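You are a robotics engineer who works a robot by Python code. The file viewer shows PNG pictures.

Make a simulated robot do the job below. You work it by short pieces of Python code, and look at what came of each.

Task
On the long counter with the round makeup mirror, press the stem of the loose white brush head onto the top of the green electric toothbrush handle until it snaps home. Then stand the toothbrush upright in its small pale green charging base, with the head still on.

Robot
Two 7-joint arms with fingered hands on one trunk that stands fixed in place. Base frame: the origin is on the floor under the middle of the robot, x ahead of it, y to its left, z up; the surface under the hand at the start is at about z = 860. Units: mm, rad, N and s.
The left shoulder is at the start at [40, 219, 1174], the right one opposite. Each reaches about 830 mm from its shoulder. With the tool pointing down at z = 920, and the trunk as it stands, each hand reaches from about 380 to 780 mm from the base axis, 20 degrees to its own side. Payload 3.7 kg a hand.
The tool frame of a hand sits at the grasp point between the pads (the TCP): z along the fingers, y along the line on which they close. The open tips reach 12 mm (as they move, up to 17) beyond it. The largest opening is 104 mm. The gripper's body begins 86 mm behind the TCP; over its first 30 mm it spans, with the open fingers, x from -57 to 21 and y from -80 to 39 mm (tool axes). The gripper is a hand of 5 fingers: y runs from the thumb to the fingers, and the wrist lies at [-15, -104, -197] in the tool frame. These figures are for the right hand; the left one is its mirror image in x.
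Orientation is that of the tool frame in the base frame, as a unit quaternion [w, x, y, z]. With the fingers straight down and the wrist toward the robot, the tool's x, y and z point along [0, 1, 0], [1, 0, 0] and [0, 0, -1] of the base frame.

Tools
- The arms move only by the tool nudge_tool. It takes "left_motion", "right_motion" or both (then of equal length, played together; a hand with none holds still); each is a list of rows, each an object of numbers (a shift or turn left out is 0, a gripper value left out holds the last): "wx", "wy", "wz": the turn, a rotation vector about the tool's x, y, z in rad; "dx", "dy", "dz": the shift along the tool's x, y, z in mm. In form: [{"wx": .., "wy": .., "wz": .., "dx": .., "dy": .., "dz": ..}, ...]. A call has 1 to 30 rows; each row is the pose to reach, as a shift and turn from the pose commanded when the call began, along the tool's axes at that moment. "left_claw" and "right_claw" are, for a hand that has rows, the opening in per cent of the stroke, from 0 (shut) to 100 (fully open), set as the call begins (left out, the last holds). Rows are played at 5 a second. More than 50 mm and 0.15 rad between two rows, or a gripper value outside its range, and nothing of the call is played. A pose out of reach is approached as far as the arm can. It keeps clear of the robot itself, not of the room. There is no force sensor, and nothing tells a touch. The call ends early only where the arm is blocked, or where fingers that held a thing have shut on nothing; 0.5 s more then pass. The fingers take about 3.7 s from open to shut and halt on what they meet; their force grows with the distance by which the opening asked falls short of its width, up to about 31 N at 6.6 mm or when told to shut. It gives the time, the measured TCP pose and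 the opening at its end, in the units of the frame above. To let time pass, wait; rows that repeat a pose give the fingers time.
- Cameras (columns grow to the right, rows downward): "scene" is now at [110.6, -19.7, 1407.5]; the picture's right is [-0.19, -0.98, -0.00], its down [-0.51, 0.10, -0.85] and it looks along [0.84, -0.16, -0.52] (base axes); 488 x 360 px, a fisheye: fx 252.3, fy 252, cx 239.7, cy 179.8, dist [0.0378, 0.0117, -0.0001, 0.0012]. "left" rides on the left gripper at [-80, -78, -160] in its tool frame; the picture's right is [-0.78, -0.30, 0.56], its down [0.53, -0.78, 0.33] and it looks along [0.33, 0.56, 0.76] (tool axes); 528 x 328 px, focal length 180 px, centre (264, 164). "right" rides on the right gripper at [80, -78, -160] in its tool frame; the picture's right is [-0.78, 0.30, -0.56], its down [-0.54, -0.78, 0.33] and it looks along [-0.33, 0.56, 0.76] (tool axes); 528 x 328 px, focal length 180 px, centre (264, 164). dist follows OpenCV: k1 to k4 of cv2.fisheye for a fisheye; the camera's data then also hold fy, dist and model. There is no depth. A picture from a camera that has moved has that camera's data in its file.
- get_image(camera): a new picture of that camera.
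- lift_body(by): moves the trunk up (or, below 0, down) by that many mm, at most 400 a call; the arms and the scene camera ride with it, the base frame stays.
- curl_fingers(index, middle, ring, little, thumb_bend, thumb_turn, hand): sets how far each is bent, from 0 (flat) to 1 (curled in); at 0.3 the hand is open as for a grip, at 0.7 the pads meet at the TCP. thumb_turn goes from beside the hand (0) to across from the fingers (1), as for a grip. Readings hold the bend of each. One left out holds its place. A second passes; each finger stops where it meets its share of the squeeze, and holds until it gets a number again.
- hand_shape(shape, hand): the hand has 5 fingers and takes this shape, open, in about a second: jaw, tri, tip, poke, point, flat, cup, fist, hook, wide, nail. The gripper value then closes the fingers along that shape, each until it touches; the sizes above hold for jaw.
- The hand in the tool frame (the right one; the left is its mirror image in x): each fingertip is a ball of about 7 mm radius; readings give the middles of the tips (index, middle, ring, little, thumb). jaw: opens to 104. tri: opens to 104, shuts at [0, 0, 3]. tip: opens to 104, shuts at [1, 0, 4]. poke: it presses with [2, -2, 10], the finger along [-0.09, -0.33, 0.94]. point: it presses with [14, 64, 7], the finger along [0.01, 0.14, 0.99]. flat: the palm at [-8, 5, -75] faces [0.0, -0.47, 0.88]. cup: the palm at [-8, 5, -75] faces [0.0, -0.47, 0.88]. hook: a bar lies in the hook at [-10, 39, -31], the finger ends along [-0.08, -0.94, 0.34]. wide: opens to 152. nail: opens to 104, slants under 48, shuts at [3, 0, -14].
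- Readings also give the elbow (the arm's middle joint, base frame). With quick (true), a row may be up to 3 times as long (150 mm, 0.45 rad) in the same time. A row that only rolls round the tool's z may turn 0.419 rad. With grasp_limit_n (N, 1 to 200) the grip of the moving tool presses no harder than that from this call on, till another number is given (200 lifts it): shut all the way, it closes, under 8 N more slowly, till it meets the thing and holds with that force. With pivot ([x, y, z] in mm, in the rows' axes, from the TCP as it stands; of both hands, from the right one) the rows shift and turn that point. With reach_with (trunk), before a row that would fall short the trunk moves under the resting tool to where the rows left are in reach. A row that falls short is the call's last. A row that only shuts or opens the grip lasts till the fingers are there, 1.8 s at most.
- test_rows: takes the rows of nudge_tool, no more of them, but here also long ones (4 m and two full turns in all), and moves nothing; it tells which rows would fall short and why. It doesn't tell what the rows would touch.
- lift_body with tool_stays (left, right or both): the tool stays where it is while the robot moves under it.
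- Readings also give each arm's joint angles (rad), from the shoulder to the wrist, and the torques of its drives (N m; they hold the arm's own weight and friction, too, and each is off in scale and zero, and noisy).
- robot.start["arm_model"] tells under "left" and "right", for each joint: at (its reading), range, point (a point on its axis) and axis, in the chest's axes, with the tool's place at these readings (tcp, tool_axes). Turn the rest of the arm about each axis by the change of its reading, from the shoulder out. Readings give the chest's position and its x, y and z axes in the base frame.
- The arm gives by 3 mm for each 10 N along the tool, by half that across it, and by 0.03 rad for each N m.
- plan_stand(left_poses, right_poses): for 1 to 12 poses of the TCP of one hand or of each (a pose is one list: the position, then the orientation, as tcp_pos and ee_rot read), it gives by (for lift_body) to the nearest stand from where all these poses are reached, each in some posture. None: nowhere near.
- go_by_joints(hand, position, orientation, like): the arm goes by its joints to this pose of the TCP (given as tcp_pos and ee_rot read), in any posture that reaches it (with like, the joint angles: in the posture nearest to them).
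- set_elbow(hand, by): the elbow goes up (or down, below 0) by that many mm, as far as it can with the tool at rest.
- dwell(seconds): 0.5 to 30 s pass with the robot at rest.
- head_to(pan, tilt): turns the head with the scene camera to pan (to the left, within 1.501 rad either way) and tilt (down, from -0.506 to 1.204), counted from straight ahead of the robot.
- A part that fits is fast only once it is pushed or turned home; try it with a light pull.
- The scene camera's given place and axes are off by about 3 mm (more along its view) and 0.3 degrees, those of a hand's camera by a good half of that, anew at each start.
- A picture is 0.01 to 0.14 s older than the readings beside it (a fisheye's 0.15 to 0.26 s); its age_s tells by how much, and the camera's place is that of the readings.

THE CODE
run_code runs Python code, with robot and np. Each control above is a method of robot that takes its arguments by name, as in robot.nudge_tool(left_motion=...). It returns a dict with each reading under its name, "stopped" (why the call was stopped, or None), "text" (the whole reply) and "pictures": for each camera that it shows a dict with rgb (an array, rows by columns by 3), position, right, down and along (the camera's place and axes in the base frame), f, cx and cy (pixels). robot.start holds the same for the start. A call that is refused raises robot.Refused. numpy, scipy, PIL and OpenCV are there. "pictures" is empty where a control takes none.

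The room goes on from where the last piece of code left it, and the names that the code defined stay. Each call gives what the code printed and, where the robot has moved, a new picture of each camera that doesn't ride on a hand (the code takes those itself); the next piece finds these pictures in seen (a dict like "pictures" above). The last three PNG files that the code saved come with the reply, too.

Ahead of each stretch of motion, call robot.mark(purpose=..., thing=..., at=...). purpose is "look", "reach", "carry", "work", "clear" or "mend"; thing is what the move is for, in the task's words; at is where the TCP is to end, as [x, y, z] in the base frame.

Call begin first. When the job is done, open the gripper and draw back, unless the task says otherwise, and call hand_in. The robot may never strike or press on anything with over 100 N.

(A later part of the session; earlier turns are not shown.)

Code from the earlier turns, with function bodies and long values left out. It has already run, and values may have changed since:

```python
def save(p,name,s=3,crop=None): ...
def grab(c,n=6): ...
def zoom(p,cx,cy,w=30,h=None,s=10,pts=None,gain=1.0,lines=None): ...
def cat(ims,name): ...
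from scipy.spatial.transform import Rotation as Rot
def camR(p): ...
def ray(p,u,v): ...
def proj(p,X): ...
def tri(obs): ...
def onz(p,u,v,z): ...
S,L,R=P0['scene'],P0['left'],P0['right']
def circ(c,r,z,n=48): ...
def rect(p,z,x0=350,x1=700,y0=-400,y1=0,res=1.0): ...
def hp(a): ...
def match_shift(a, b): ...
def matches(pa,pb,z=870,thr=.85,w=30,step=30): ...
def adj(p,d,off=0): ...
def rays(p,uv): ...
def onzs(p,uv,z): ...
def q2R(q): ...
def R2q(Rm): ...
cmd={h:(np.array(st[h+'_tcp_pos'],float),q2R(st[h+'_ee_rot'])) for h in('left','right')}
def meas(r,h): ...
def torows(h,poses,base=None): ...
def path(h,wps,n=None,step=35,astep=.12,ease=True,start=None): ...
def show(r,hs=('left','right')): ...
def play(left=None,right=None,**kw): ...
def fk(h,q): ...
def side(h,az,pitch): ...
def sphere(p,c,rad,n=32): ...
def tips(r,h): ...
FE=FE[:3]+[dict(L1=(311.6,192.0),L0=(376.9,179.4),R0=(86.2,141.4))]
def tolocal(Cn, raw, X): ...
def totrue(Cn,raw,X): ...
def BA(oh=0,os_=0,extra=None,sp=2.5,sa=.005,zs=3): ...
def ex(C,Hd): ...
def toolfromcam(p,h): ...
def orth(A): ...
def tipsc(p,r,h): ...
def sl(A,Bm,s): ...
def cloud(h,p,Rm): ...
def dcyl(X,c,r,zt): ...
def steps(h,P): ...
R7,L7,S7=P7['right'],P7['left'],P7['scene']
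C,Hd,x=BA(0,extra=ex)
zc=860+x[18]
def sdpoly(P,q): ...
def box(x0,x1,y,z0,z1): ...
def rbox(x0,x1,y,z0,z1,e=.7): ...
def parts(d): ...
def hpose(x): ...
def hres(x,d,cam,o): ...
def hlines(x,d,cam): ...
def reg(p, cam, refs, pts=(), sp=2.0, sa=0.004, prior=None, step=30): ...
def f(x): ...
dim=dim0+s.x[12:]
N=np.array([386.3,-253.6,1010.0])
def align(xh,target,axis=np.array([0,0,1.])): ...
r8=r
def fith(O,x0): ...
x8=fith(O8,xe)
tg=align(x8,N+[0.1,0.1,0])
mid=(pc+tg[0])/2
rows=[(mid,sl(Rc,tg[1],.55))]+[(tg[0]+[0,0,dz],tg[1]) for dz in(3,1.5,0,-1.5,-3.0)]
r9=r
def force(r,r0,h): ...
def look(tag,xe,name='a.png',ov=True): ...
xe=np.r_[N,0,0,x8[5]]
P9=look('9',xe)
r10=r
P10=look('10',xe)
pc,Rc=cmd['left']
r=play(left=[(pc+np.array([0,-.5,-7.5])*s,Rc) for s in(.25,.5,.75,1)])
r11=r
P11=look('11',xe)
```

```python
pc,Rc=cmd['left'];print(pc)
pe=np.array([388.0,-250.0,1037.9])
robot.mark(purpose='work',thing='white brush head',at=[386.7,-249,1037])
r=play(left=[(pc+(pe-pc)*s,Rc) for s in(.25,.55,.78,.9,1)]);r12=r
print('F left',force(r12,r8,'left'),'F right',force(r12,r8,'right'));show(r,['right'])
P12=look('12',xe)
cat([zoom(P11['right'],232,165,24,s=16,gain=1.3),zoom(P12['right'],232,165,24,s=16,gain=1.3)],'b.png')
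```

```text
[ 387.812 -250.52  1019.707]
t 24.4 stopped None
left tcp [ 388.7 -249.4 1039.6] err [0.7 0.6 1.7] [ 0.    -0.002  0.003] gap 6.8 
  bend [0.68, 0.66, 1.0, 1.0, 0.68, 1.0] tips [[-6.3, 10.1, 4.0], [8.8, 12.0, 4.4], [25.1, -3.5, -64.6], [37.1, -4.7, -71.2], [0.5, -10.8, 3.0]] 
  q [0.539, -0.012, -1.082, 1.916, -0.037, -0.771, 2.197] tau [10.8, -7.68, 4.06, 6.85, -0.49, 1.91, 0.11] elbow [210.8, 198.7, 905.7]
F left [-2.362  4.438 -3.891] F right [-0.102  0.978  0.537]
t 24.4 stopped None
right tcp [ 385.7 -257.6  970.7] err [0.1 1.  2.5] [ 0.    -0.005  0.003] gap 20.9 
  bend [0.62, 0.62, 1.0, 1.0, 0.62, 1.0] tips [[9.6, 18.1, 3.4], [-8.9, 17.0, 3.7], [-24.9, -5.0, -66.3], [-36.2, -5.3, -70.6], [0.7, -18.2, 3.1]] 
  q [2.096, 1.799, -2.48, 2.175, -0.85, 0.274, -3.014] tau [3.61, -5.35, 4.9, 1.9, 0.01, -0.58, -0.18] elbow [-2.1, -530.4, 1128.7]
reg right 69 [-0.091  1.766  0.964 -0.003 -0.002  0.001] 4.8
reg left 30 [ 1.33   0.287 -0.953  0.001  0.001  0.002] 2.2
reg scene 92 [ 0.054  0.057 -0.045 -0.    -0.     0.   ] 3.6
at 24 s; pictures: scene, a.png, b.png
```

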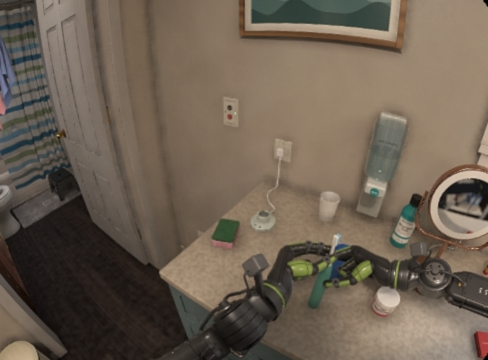

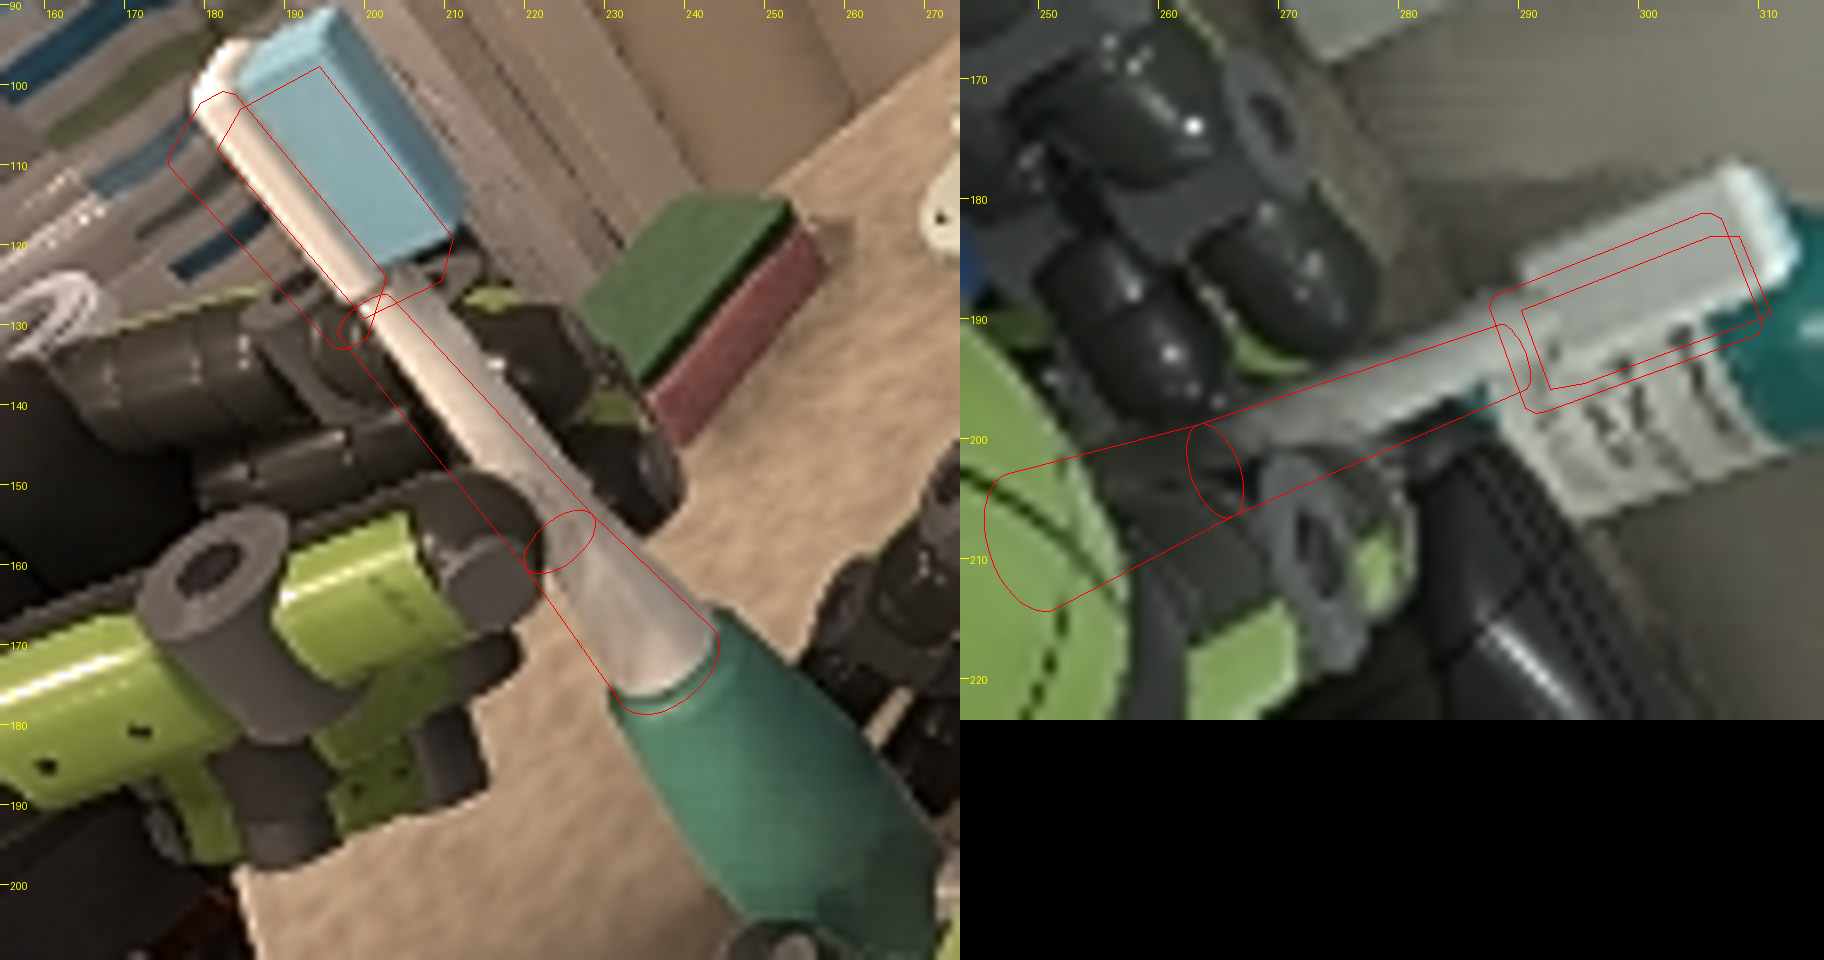

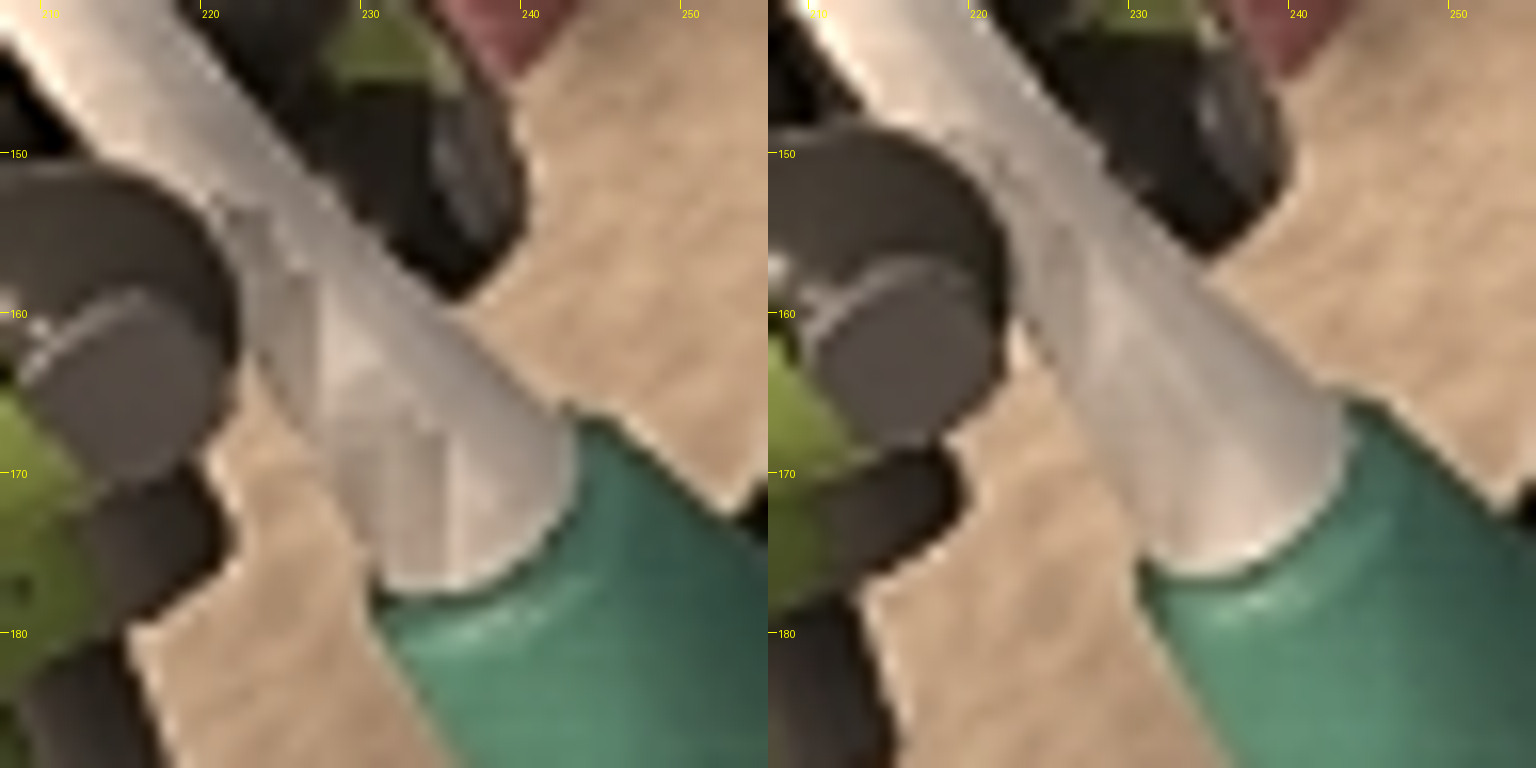

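```python
pc,Rc=cmd['left']
pend=np.array([435,-80,1055.]);Rend=side('left',-118,0)
robot.mark(purpose='clear',thing='white brush head',at=pend.tolist())
p1=pc+[-.8,0,-2.5]
rows=[(pc+[-.5,0,-1.5],Rc),(p1,Rc),(p1+[0,.5,0],Rc)]+path('left',[(p1+[2,50,3],sl(Rc,Rend,.15)),(pend,Rend)],n=10,start=(p1+[0,.5,0],Rc))
print(steps('left',rows));print(robot.test_rows(left_motion=torows('left',rows))['text'])
r=play(left=rows,left_claw=45);r13=r;show(r,['right'])
P13={c:grab(c,3) for c in['scene','left','right']}
C['R13']=reg(P13['right'],'right',['R7','R5']);C['L13']=reg(P13['left'],'left',['L0','R0','L1']);C['S13']=reg(P13['scene'],'scene',['S0'],sp=.7,sa=.001)
def brushlines(cam,base,axis,yaw=None):
    a=np.array(axis,float);a/=np.linalg.norm(a);Rm=Rot.from_rotvec(np.cross([0,0,1],a)).as_matrix()
    return [proj(cam,base+circ([0,0],r_,z)@Rm.T) for r_,z in[(13,0),(14.5,4),(14.5,117),(9.3,148)]]
hb=np.r_[N[:2],zc]
cat([zoom(P13['right'],225,160,75,s=6,gain=1.2,lines=hlines(xe,dim,C['R13'])+brushlines(C['R13'],hb,[0,0,1])[2:]),zoom(P13['scene'],328,270,45,s=10,lines=hlines(xe,dim,C['S13'])+brushlines(C['S13'],hb,[0,0,1]))],'a.png')
save(P13['left'],'b.png',3)
```

```text
(np.float64(24.334732522825487), 0.08085431240386107)
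every row is in reach
left fingertips at the last pose, as now bent (base frame): [[441.0, -88.0, 1064.0], [443.0, -89.0, 1048.0], [461.0, -21.0, 1032.0], [463.0, -15.0, 1020.0], [423.0, -77.0, 1057.0]]
t 27.6 stopped None
left tcp [ 434.   -78.6 1056.9] err [-1.   1.4  1.9] [-0.001  0.001 -0.001] gap 46.0 
  bend [0.52, 0.52, 0.95, 0.96, 0.53, 1.0] tips [[-7.6, 30.0, 3.6], [9.0, 30.8, 4.0], [25.2, -7.3, -55.5], [36.5, -7.7, -61.6], [-0.2, -31.5, 3.1]] 
  q [1.428, 0.637, -1.812, 1.749, 0.649, 0.396, 2.276] tau [13.7, 1.07, 7.19, 1.14, 0.13, 0.98, -0.05] elbow [302.3, 392.8, 1134.9]
t 27.6 stopped None
right tcp [ 386.1 -257.9  970.4] err [0.5 0.7 2.2] [ 0.    -0.005  0.003] gap 19.0 
  bend [0.62, 0.62, 1.0, 1.0, 0.63, 1.0] tips [[8.8, 17.0, 4.2], [-8.9, 17.0, 3.7], [-24.9, -5.0, -66.3], [-36.2, -5.3, -70.6], [1.5, -18.5, 3.6]] 
  q [2.107, 1.805, -2.492, 2.168, -0.841, 0.279, -3.028] tau [4.05, -4.91, 4.95, 2.05, 0.05, -0.68, -0.19] elbow [-6.2, -531.5, 1127.9]
reg right 74 [ 0.074  1.733  0.949 -0.003 -0.003  0.001] 5.3
reg left 18 [ 2.441 -2.472  0.313  0.002  0.001 -0.   ] 4.3
reg scene 131 [-0.09  -0.051  0.244 -0.     0.     0.   ] 12.7
at 28 s; pictures: scene, a.png, b.png
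```

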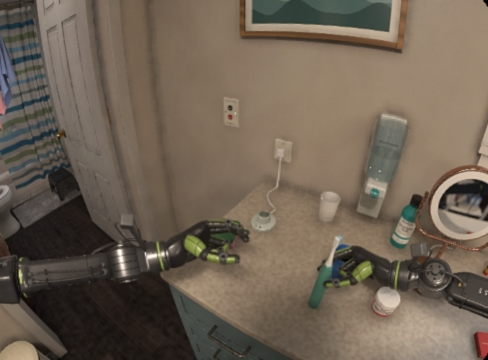

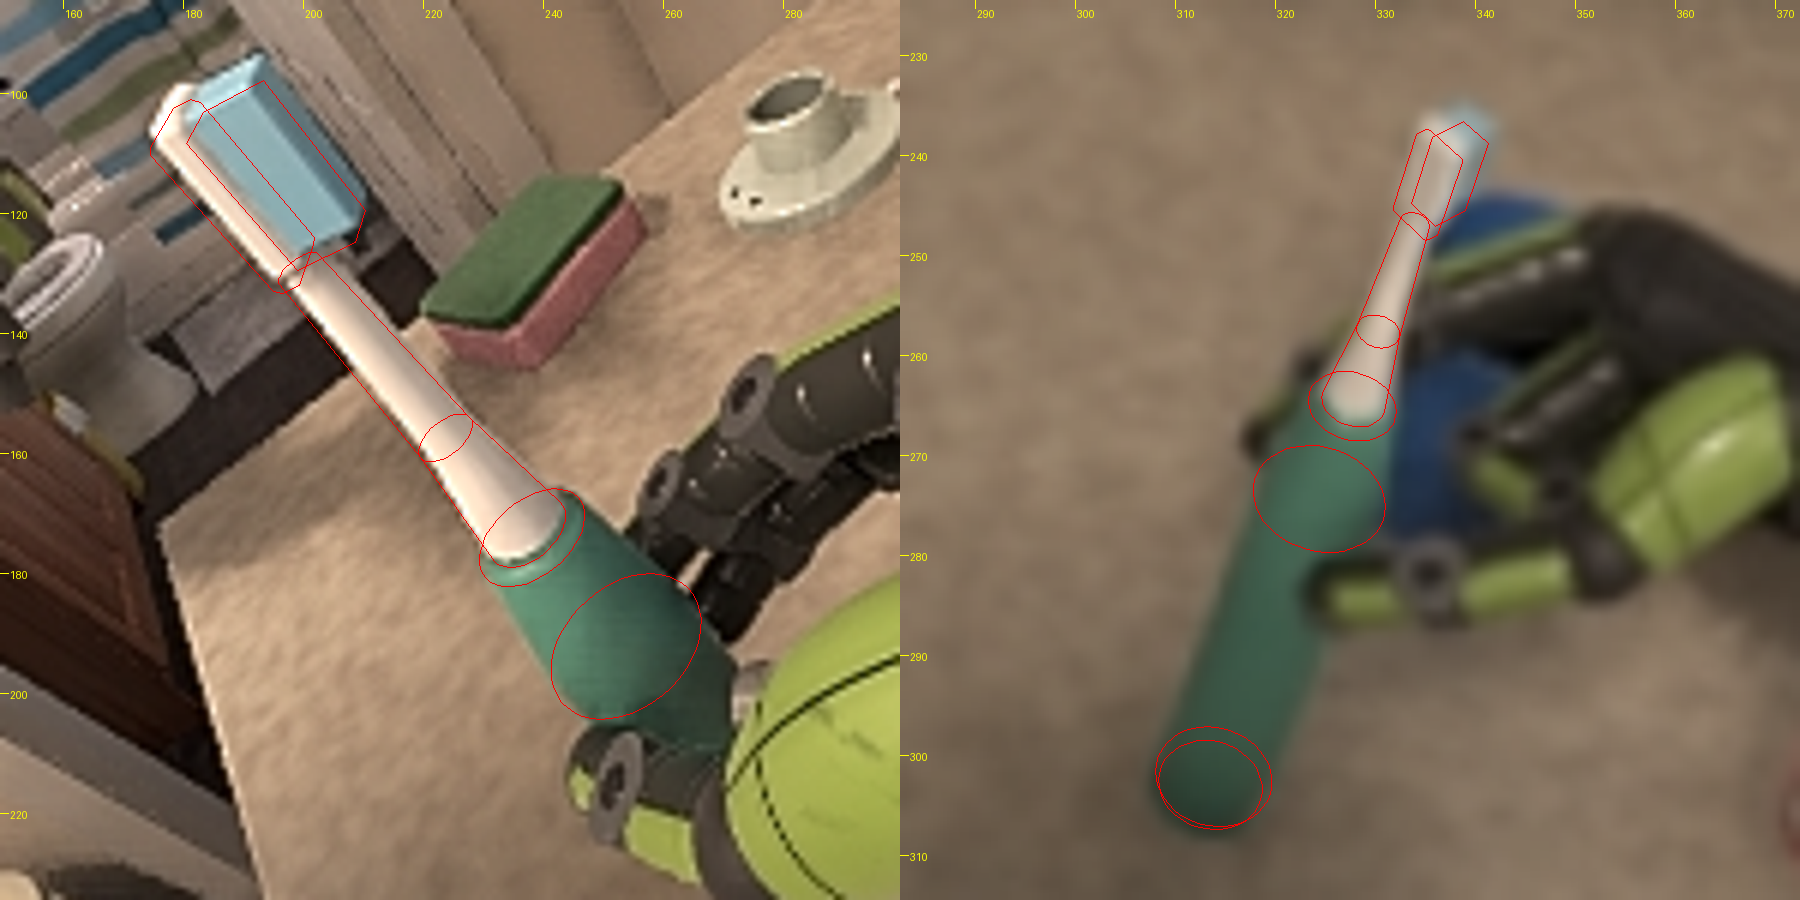

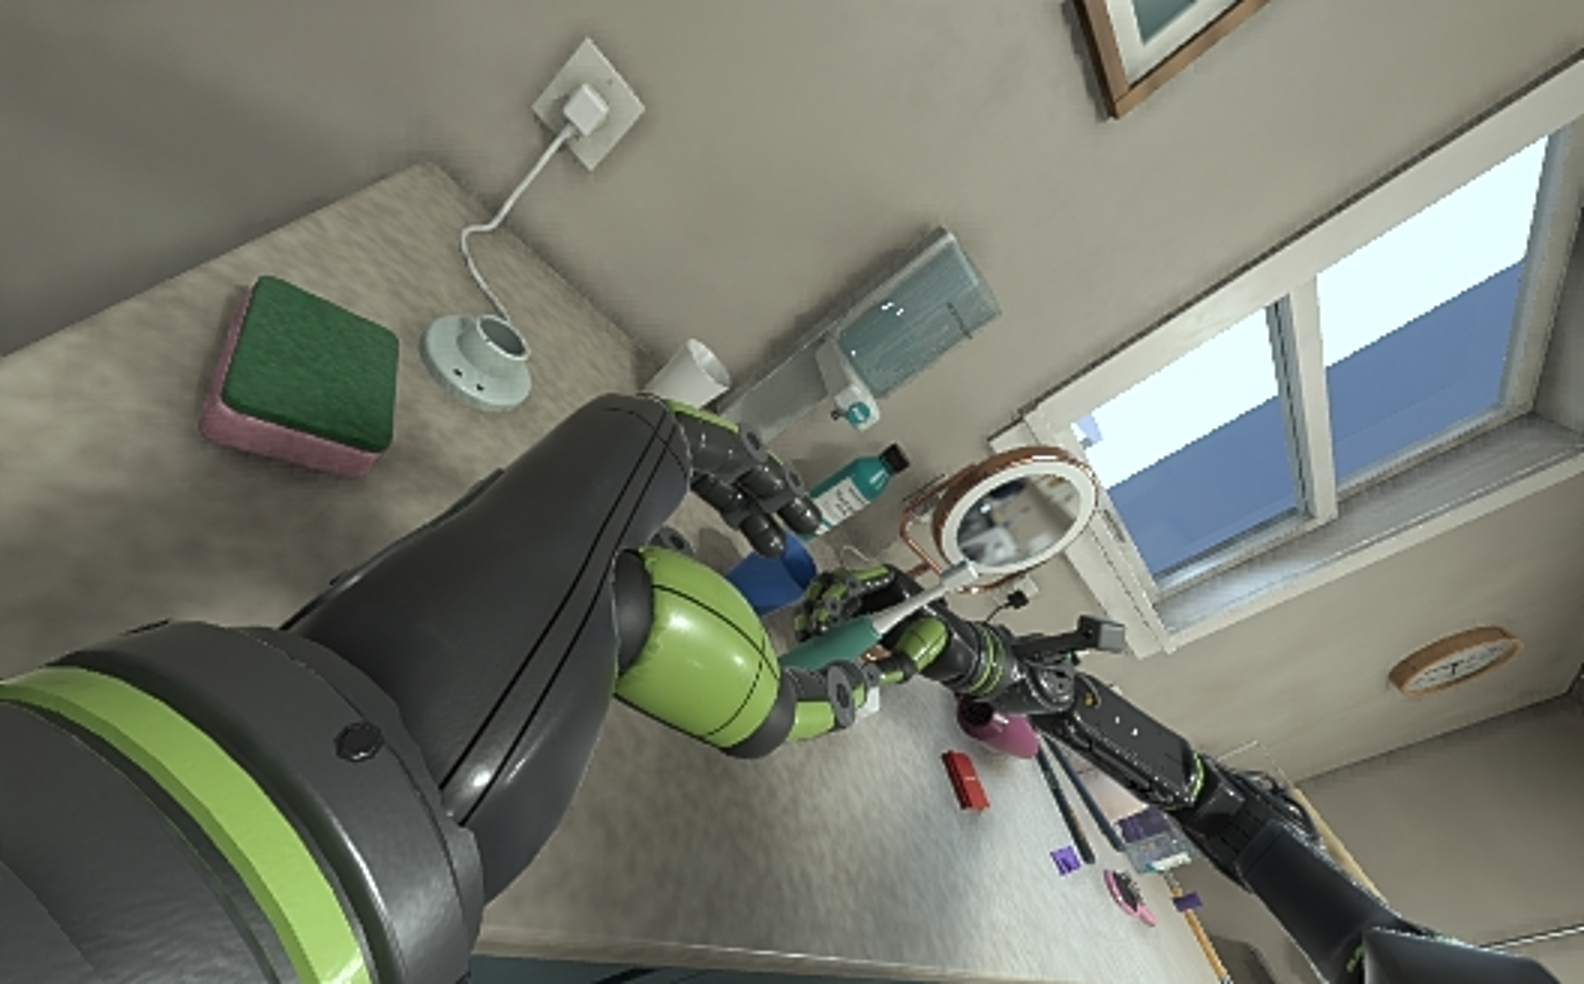

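```python
R13,L13,S13=P13['right'],P13['left'],P13['scene']
Hd13=adj(R13,C['R13']['d']);Tt=tipsc(Hd13,r13,'right');print(Tt-N,np.linalg.norm(Tt[:,:2]-N[:2],axis=1))
cat([zoom(L13,290,208,36,28,s=14,gain=1.6,lines=[sphere(C['L13'],t,7) for t in Tt[[0,1,4]]]+brushlines(C['L13'],hb,[0,0,1])[2:]),zoom(S13,328,272,25,s=16,gain=1.5,lines=[sphere(C['S13'],t,7) for t in Tt[[0,1,4]]])],'a.png')
cat([zoom(L13,160,120,24,22,s=16,gain=1.2),zoom(R13,260,195,30,s=14,gain=2)],'b.png')
Bc=tri([(C[c],*FE[1][c]) for c in FE[1]])[0];print(Bc)
ims=[]
for n,p in[('L13',L13),('L7',L7),('R7',R7),('R0',R),('L0',L)]:
    c=proj(C[n],Bc)[0];ims.append(zoom(p,c[0],c[1]+3,13,16,s=14,gain=1.2,lines=[proj(C[n],circ(Bc,16,Bc[2]))]))
cat(ims,'c.png')
```

```text
[[ 17.86    2.712 -35.673]
 [ 16.717  -5.963 -51.067]
 [-14.458 -71.683 -32.385]
 [-15.963 -80.664 -40.345]
 [-17.835   3.569 -41.918]] [18.065 17.749 73.127 82.228 18.189]
[ 708.488 -210.363  897.182]
at 28 s; pictures: a.png, b.png, c.png
```

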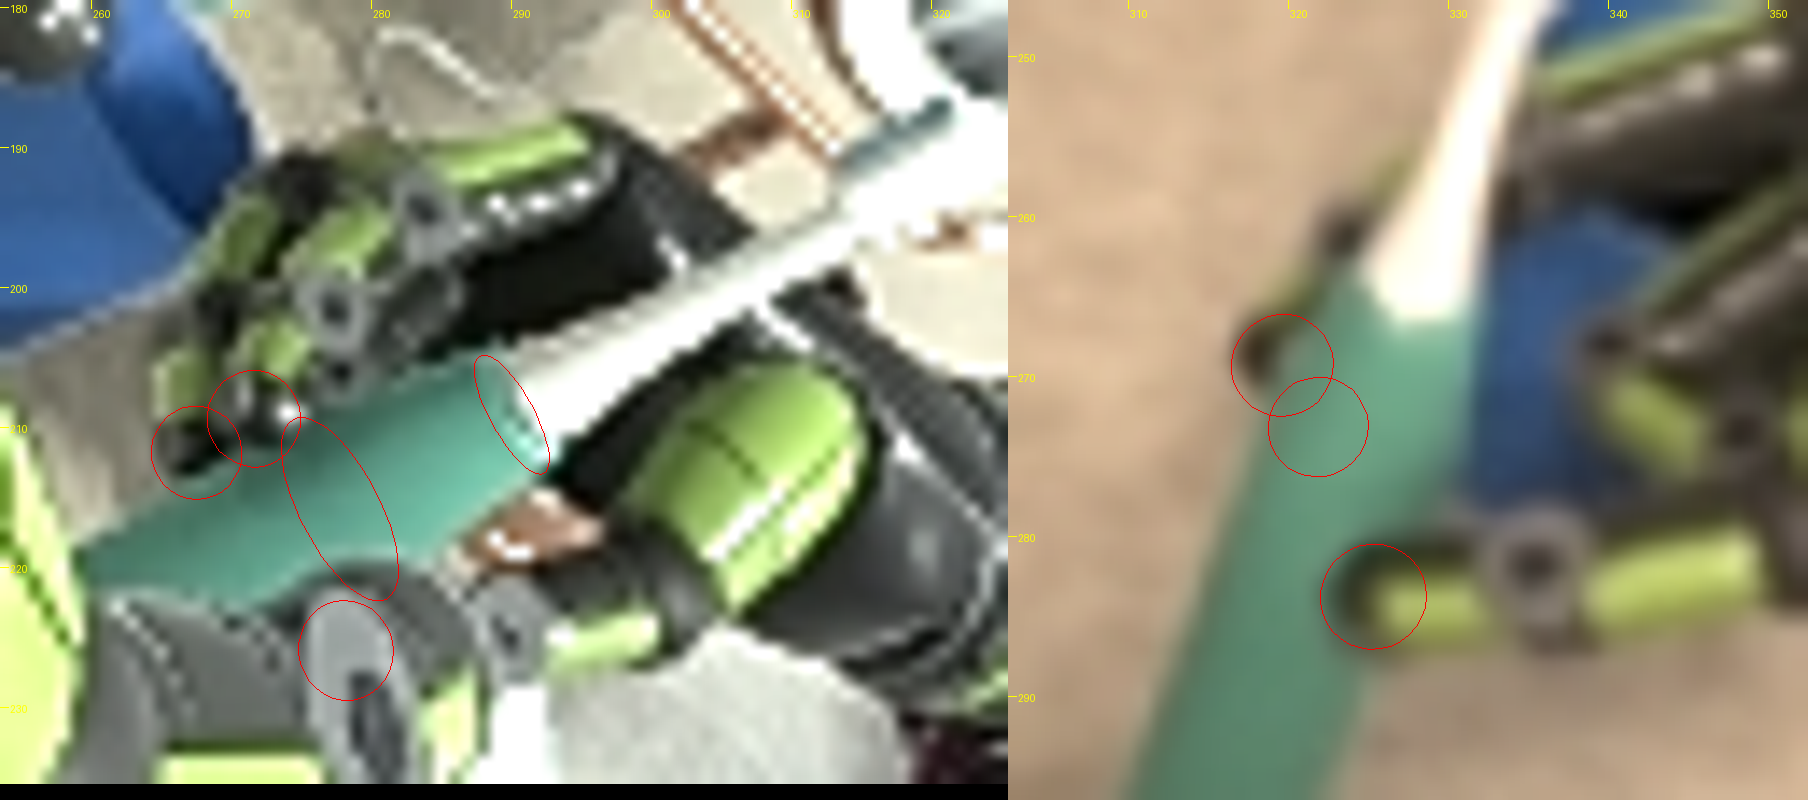

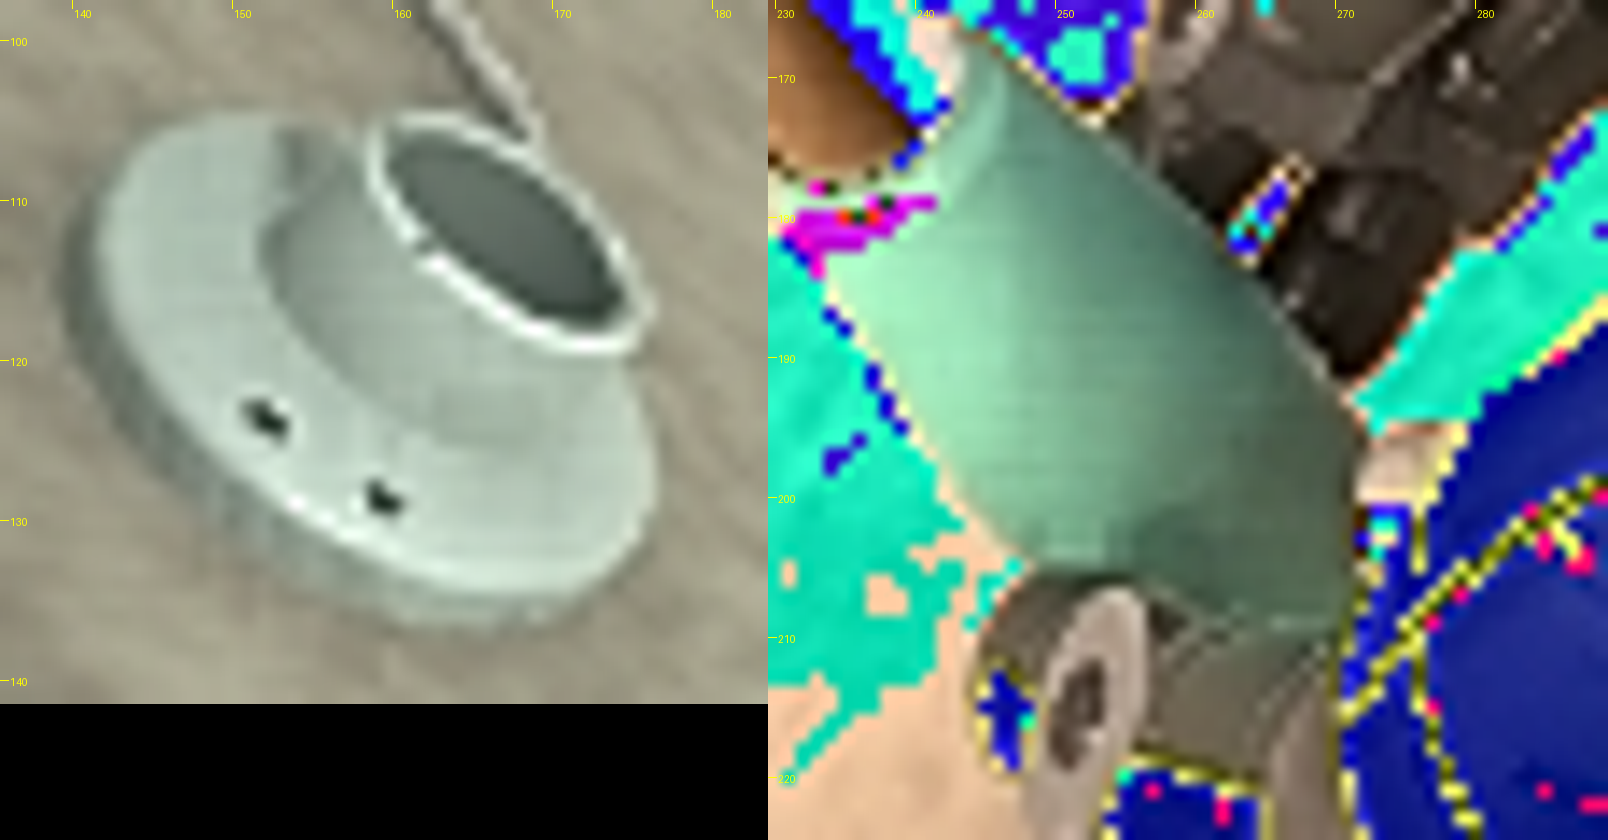

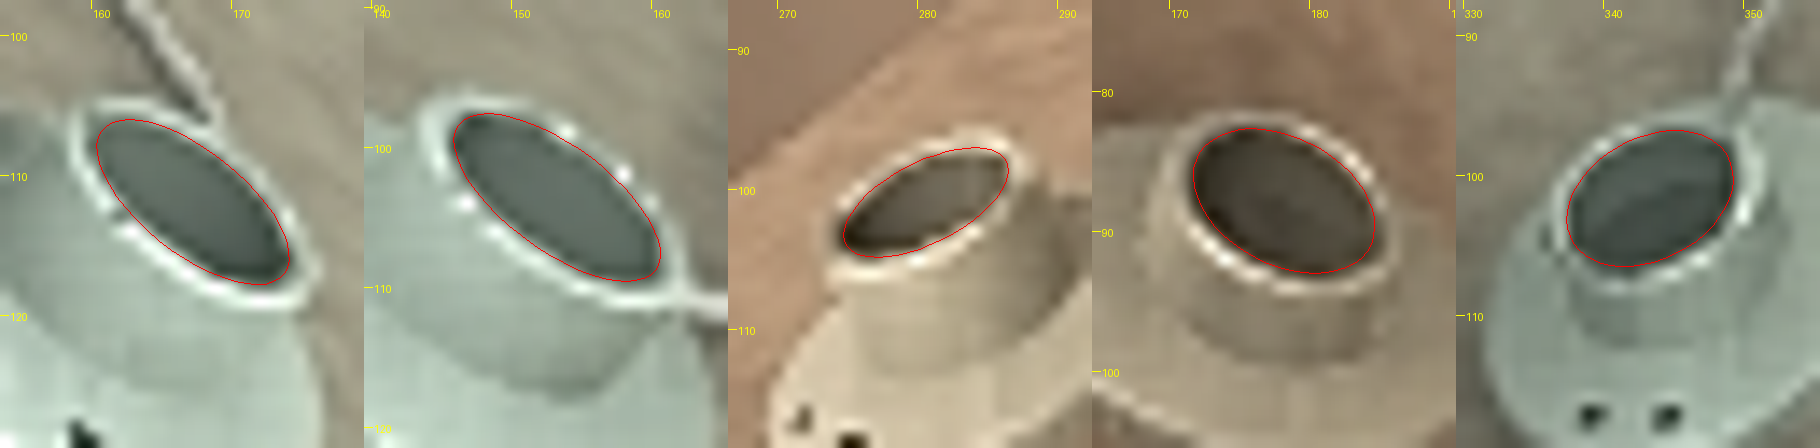

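```python
pc,Rc=cmd['right'];ptrue=toolfromcam(Hd13,'right')[0];offR=ptrue-pc;print(offR)
dR=Rot.from_rotvec([0,0,np.radians(-22)]).as_matrix()
def rpose(bottom,dR): return bottom+dR@(ptrue-hb)-offR,dR@Rc
end=rpose(np.r_[Bc[:2],906],dR)
wp=[(pc+[6,2,42],Rc),rpose(np.array([520,-232,932.]),sl(np.eye(3),dR,.45)),rpose(np.array([694,-212,926.]),sl(np.eye(3),dR,.97)),end]
rp=path('right',wp,n=20)
print(steps('right',rp),[int(dcyl(cloud('right',*q),[454,-352],39,948)) for q in rp]);print(np.array([q[0] for q in rp]).round())
t=robot.test_rows(right_motion=torows('right',rp+[(end[0]-[0,0,36],end[1])]))['text'];print(t)
assert t.startswith('every')
robot.mark(purpose='carry',thing='toothbrush',at=(end[0]-[0,0,33]).tolist())
r=play(right=rp);r14=r
def look2(tag,bot,axis=(0,0,1),name='a.png'):
    P={c:grab(c,3) for c in['scene','left','right']}
    C['R'+tag]=reg(P['right'],'right',['L0','R0','L1']);C['L'+tag]=reg(P['left'],'left',['L13']);C['S'+tag]=reg(P['scene'],'scene',['S0'],sp=.7,sa=.001)
    ims=[]
    for c,n,w,s in(('left','L',40,12),('scene','S',30,14)):
        cam=C[n+tag];m=proj(cam,np.r_[Bc[:2],935])[0]
        ims.append(zoom(P[c],*m,w,s=s,gain=1.2,lines=brushlines(cam,bot,axis)+[proj(cam,circ(Bc,16,Bc[2]))]))
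    cat(ims,name);return P
P14=look2('14',np.r_[Bc[:2],906]);save(P14['right'],'b.png',3)
```

```text
[0.661 2.264 0.29 ]
(np.float64(30.067455001274205), 0.032217908645150645) [3, 3, 16, 28, 37, 44, 52, 58, 68, 73, 79, 85, 96, 108, 116, 123, 128, 126, 124, 123]
[[ 386. -259.  974.]
 [ 386. -258.  985.]
 [ 389. -257. 1002.]
 [ 394. -256. 1014.]
 [ 410. -253. 1022.]
 [ 434. -249. 1030.]
 [ 462. -245. 1035.]
 [ 492. -241. 1038.]
 [ 519. -237. 1039.]
 [ 544. -234. 1039.]
 [ 570. -231. 1039.]
 [ 597. -227. 1039.]
 [ 623. -225. 1038.]
 [ 648. -222. 1037.]
 [ 669. -219. 1036.]
 [ 684. -218. 1034.]
 [ 695. -217. 1033.]
 [ 701. -216. 1025.]
 [ 704. -215. 1018.]
 [ 707. -215. 1013.]]
every row is in reach
right fingertips at the last pose, as now bent (base frame): [[725.0, -216.0, 986.0], [721.0, -223.0, 970.0], [668.0, -272.0, 989.0], [663.0, -280.0, 980.0], [692.0, -202.0, 979.0]]
t 32.6 stopped None
right tcp [ 707.2 -213.3 1015.3] err [0.4 1.9 1.8] [ 0.001 -0.008 -0.   ] gap 19.6 
  bend [0.62, 0.62, 1.0, 1.0, 0.61, 1.0] tips [[8.8, 17.0, 4.2], [-8.9, 17.0, 3.7], [-24.9, -5.0, -66.3], [-36.2, -5.3, -70.6], [1.5, -18.5, 3.6]] 
  q [1.485, 0.848, -1.688, 1.367, -2.321, 0.255, -1.101] tau [17.8, 1.29, 6.98, 0.53, -0.28, -1.28, 0.01] elbow [265.5, -443.2, 1149.0]
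Traceback (most recent call last):
  File "code35", line 15, in look2
    C['R'+tag]=reg(P['right'],'right',['L0','R0','L1']);C['L'+tag]=reg(P['left'],'left',['L13']);C['S'+tag]=reg(P['scene'],'scene',['S0'],sp=.7,sa=.001)
               ~~~^^^^^^^^^^^^^^^^^^^^^^^^^^^^^^^^^^^^^
  File "code25", line 12, in reg
    s=least_squares(lambda d:np.r_[((proj(adj(p,mount+d),Xs)-U)/.2).ravel(),(d-d0)/sg],d0,loss='soft_l1',x_scale=sg)
  File "code25", line 12, in <lambda>
    s=least_squares(lambda d:np.r_[((proj(adj(p,mount+d),Xs)-U)/.2).ravel(),(d-d0)/sg],d0,loss='soft_l1',x_scale=sg)
                                     ~~~~^^^^^^^^^^^^^^^^^^^
  File "code3", line 13, in proj
    X=np.atleast_2d(X).astype(float); c=(X-p['position'])@camR(p)
                                         ~^~~~~~~~~~~~~~
ValueError: operands could not be broadcast together with shapes (1,0) (3,)
at 33 s; pictures: scene
```

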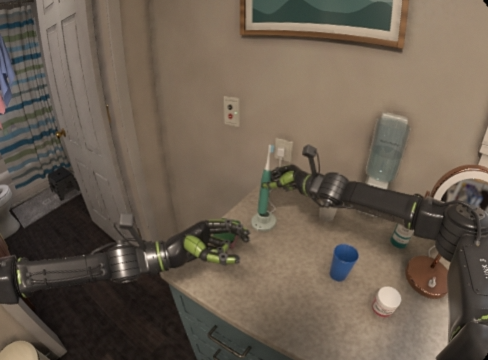

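```python
def look2(tag,bot,axis=(0,0,1),name='a.png'):
    P={c:grab(c,3) for c in['scene','left','right']}
    C['L'+tag]=reg(P['left'],'left',['L13'],prior=C['L13']['d']);C['S'+tag]=reg(P['scene'],'scene',['S0'],sp=.7,sa=.001)
    ims=[]
    for c,n,w,s in(('left','L',56,9),('scene','S',48,9)):
        cam=C[n+tag];m=proj(cam,np.r_[Bc[:2],1000])[0]
        ims.append(zoom(P[c],*m,w,s=s,gain=1.2,lines=brushlines(cam,bot,axis)+[proj(cam,circ(Bc,16,Bc[2]))]+hlines(np.r_[bot+[0,0,150.5],0,0,-1.68],dim,cam)))
    cat(ims,name);return P
P14=look2('14',np.r_[Bc[:2],906]);save(P14['right'],'b.png',3)
cat([zoom(P14['left'],172,110,26,s=18,gain=1.3),zoom(P14['scene'],264,208,22,s=20,gain=1.4)],'c.png')
```

```text
reg left 34 [ 2.559 -2.725  0.33   0.001  0.001  0.   ] 2.6
reg scene 114 [ 0.103 -0.02  -0.144 -0.     0.     0.   ] 12.6
at 33 s; pictures: a.png, b.png, c.png
```

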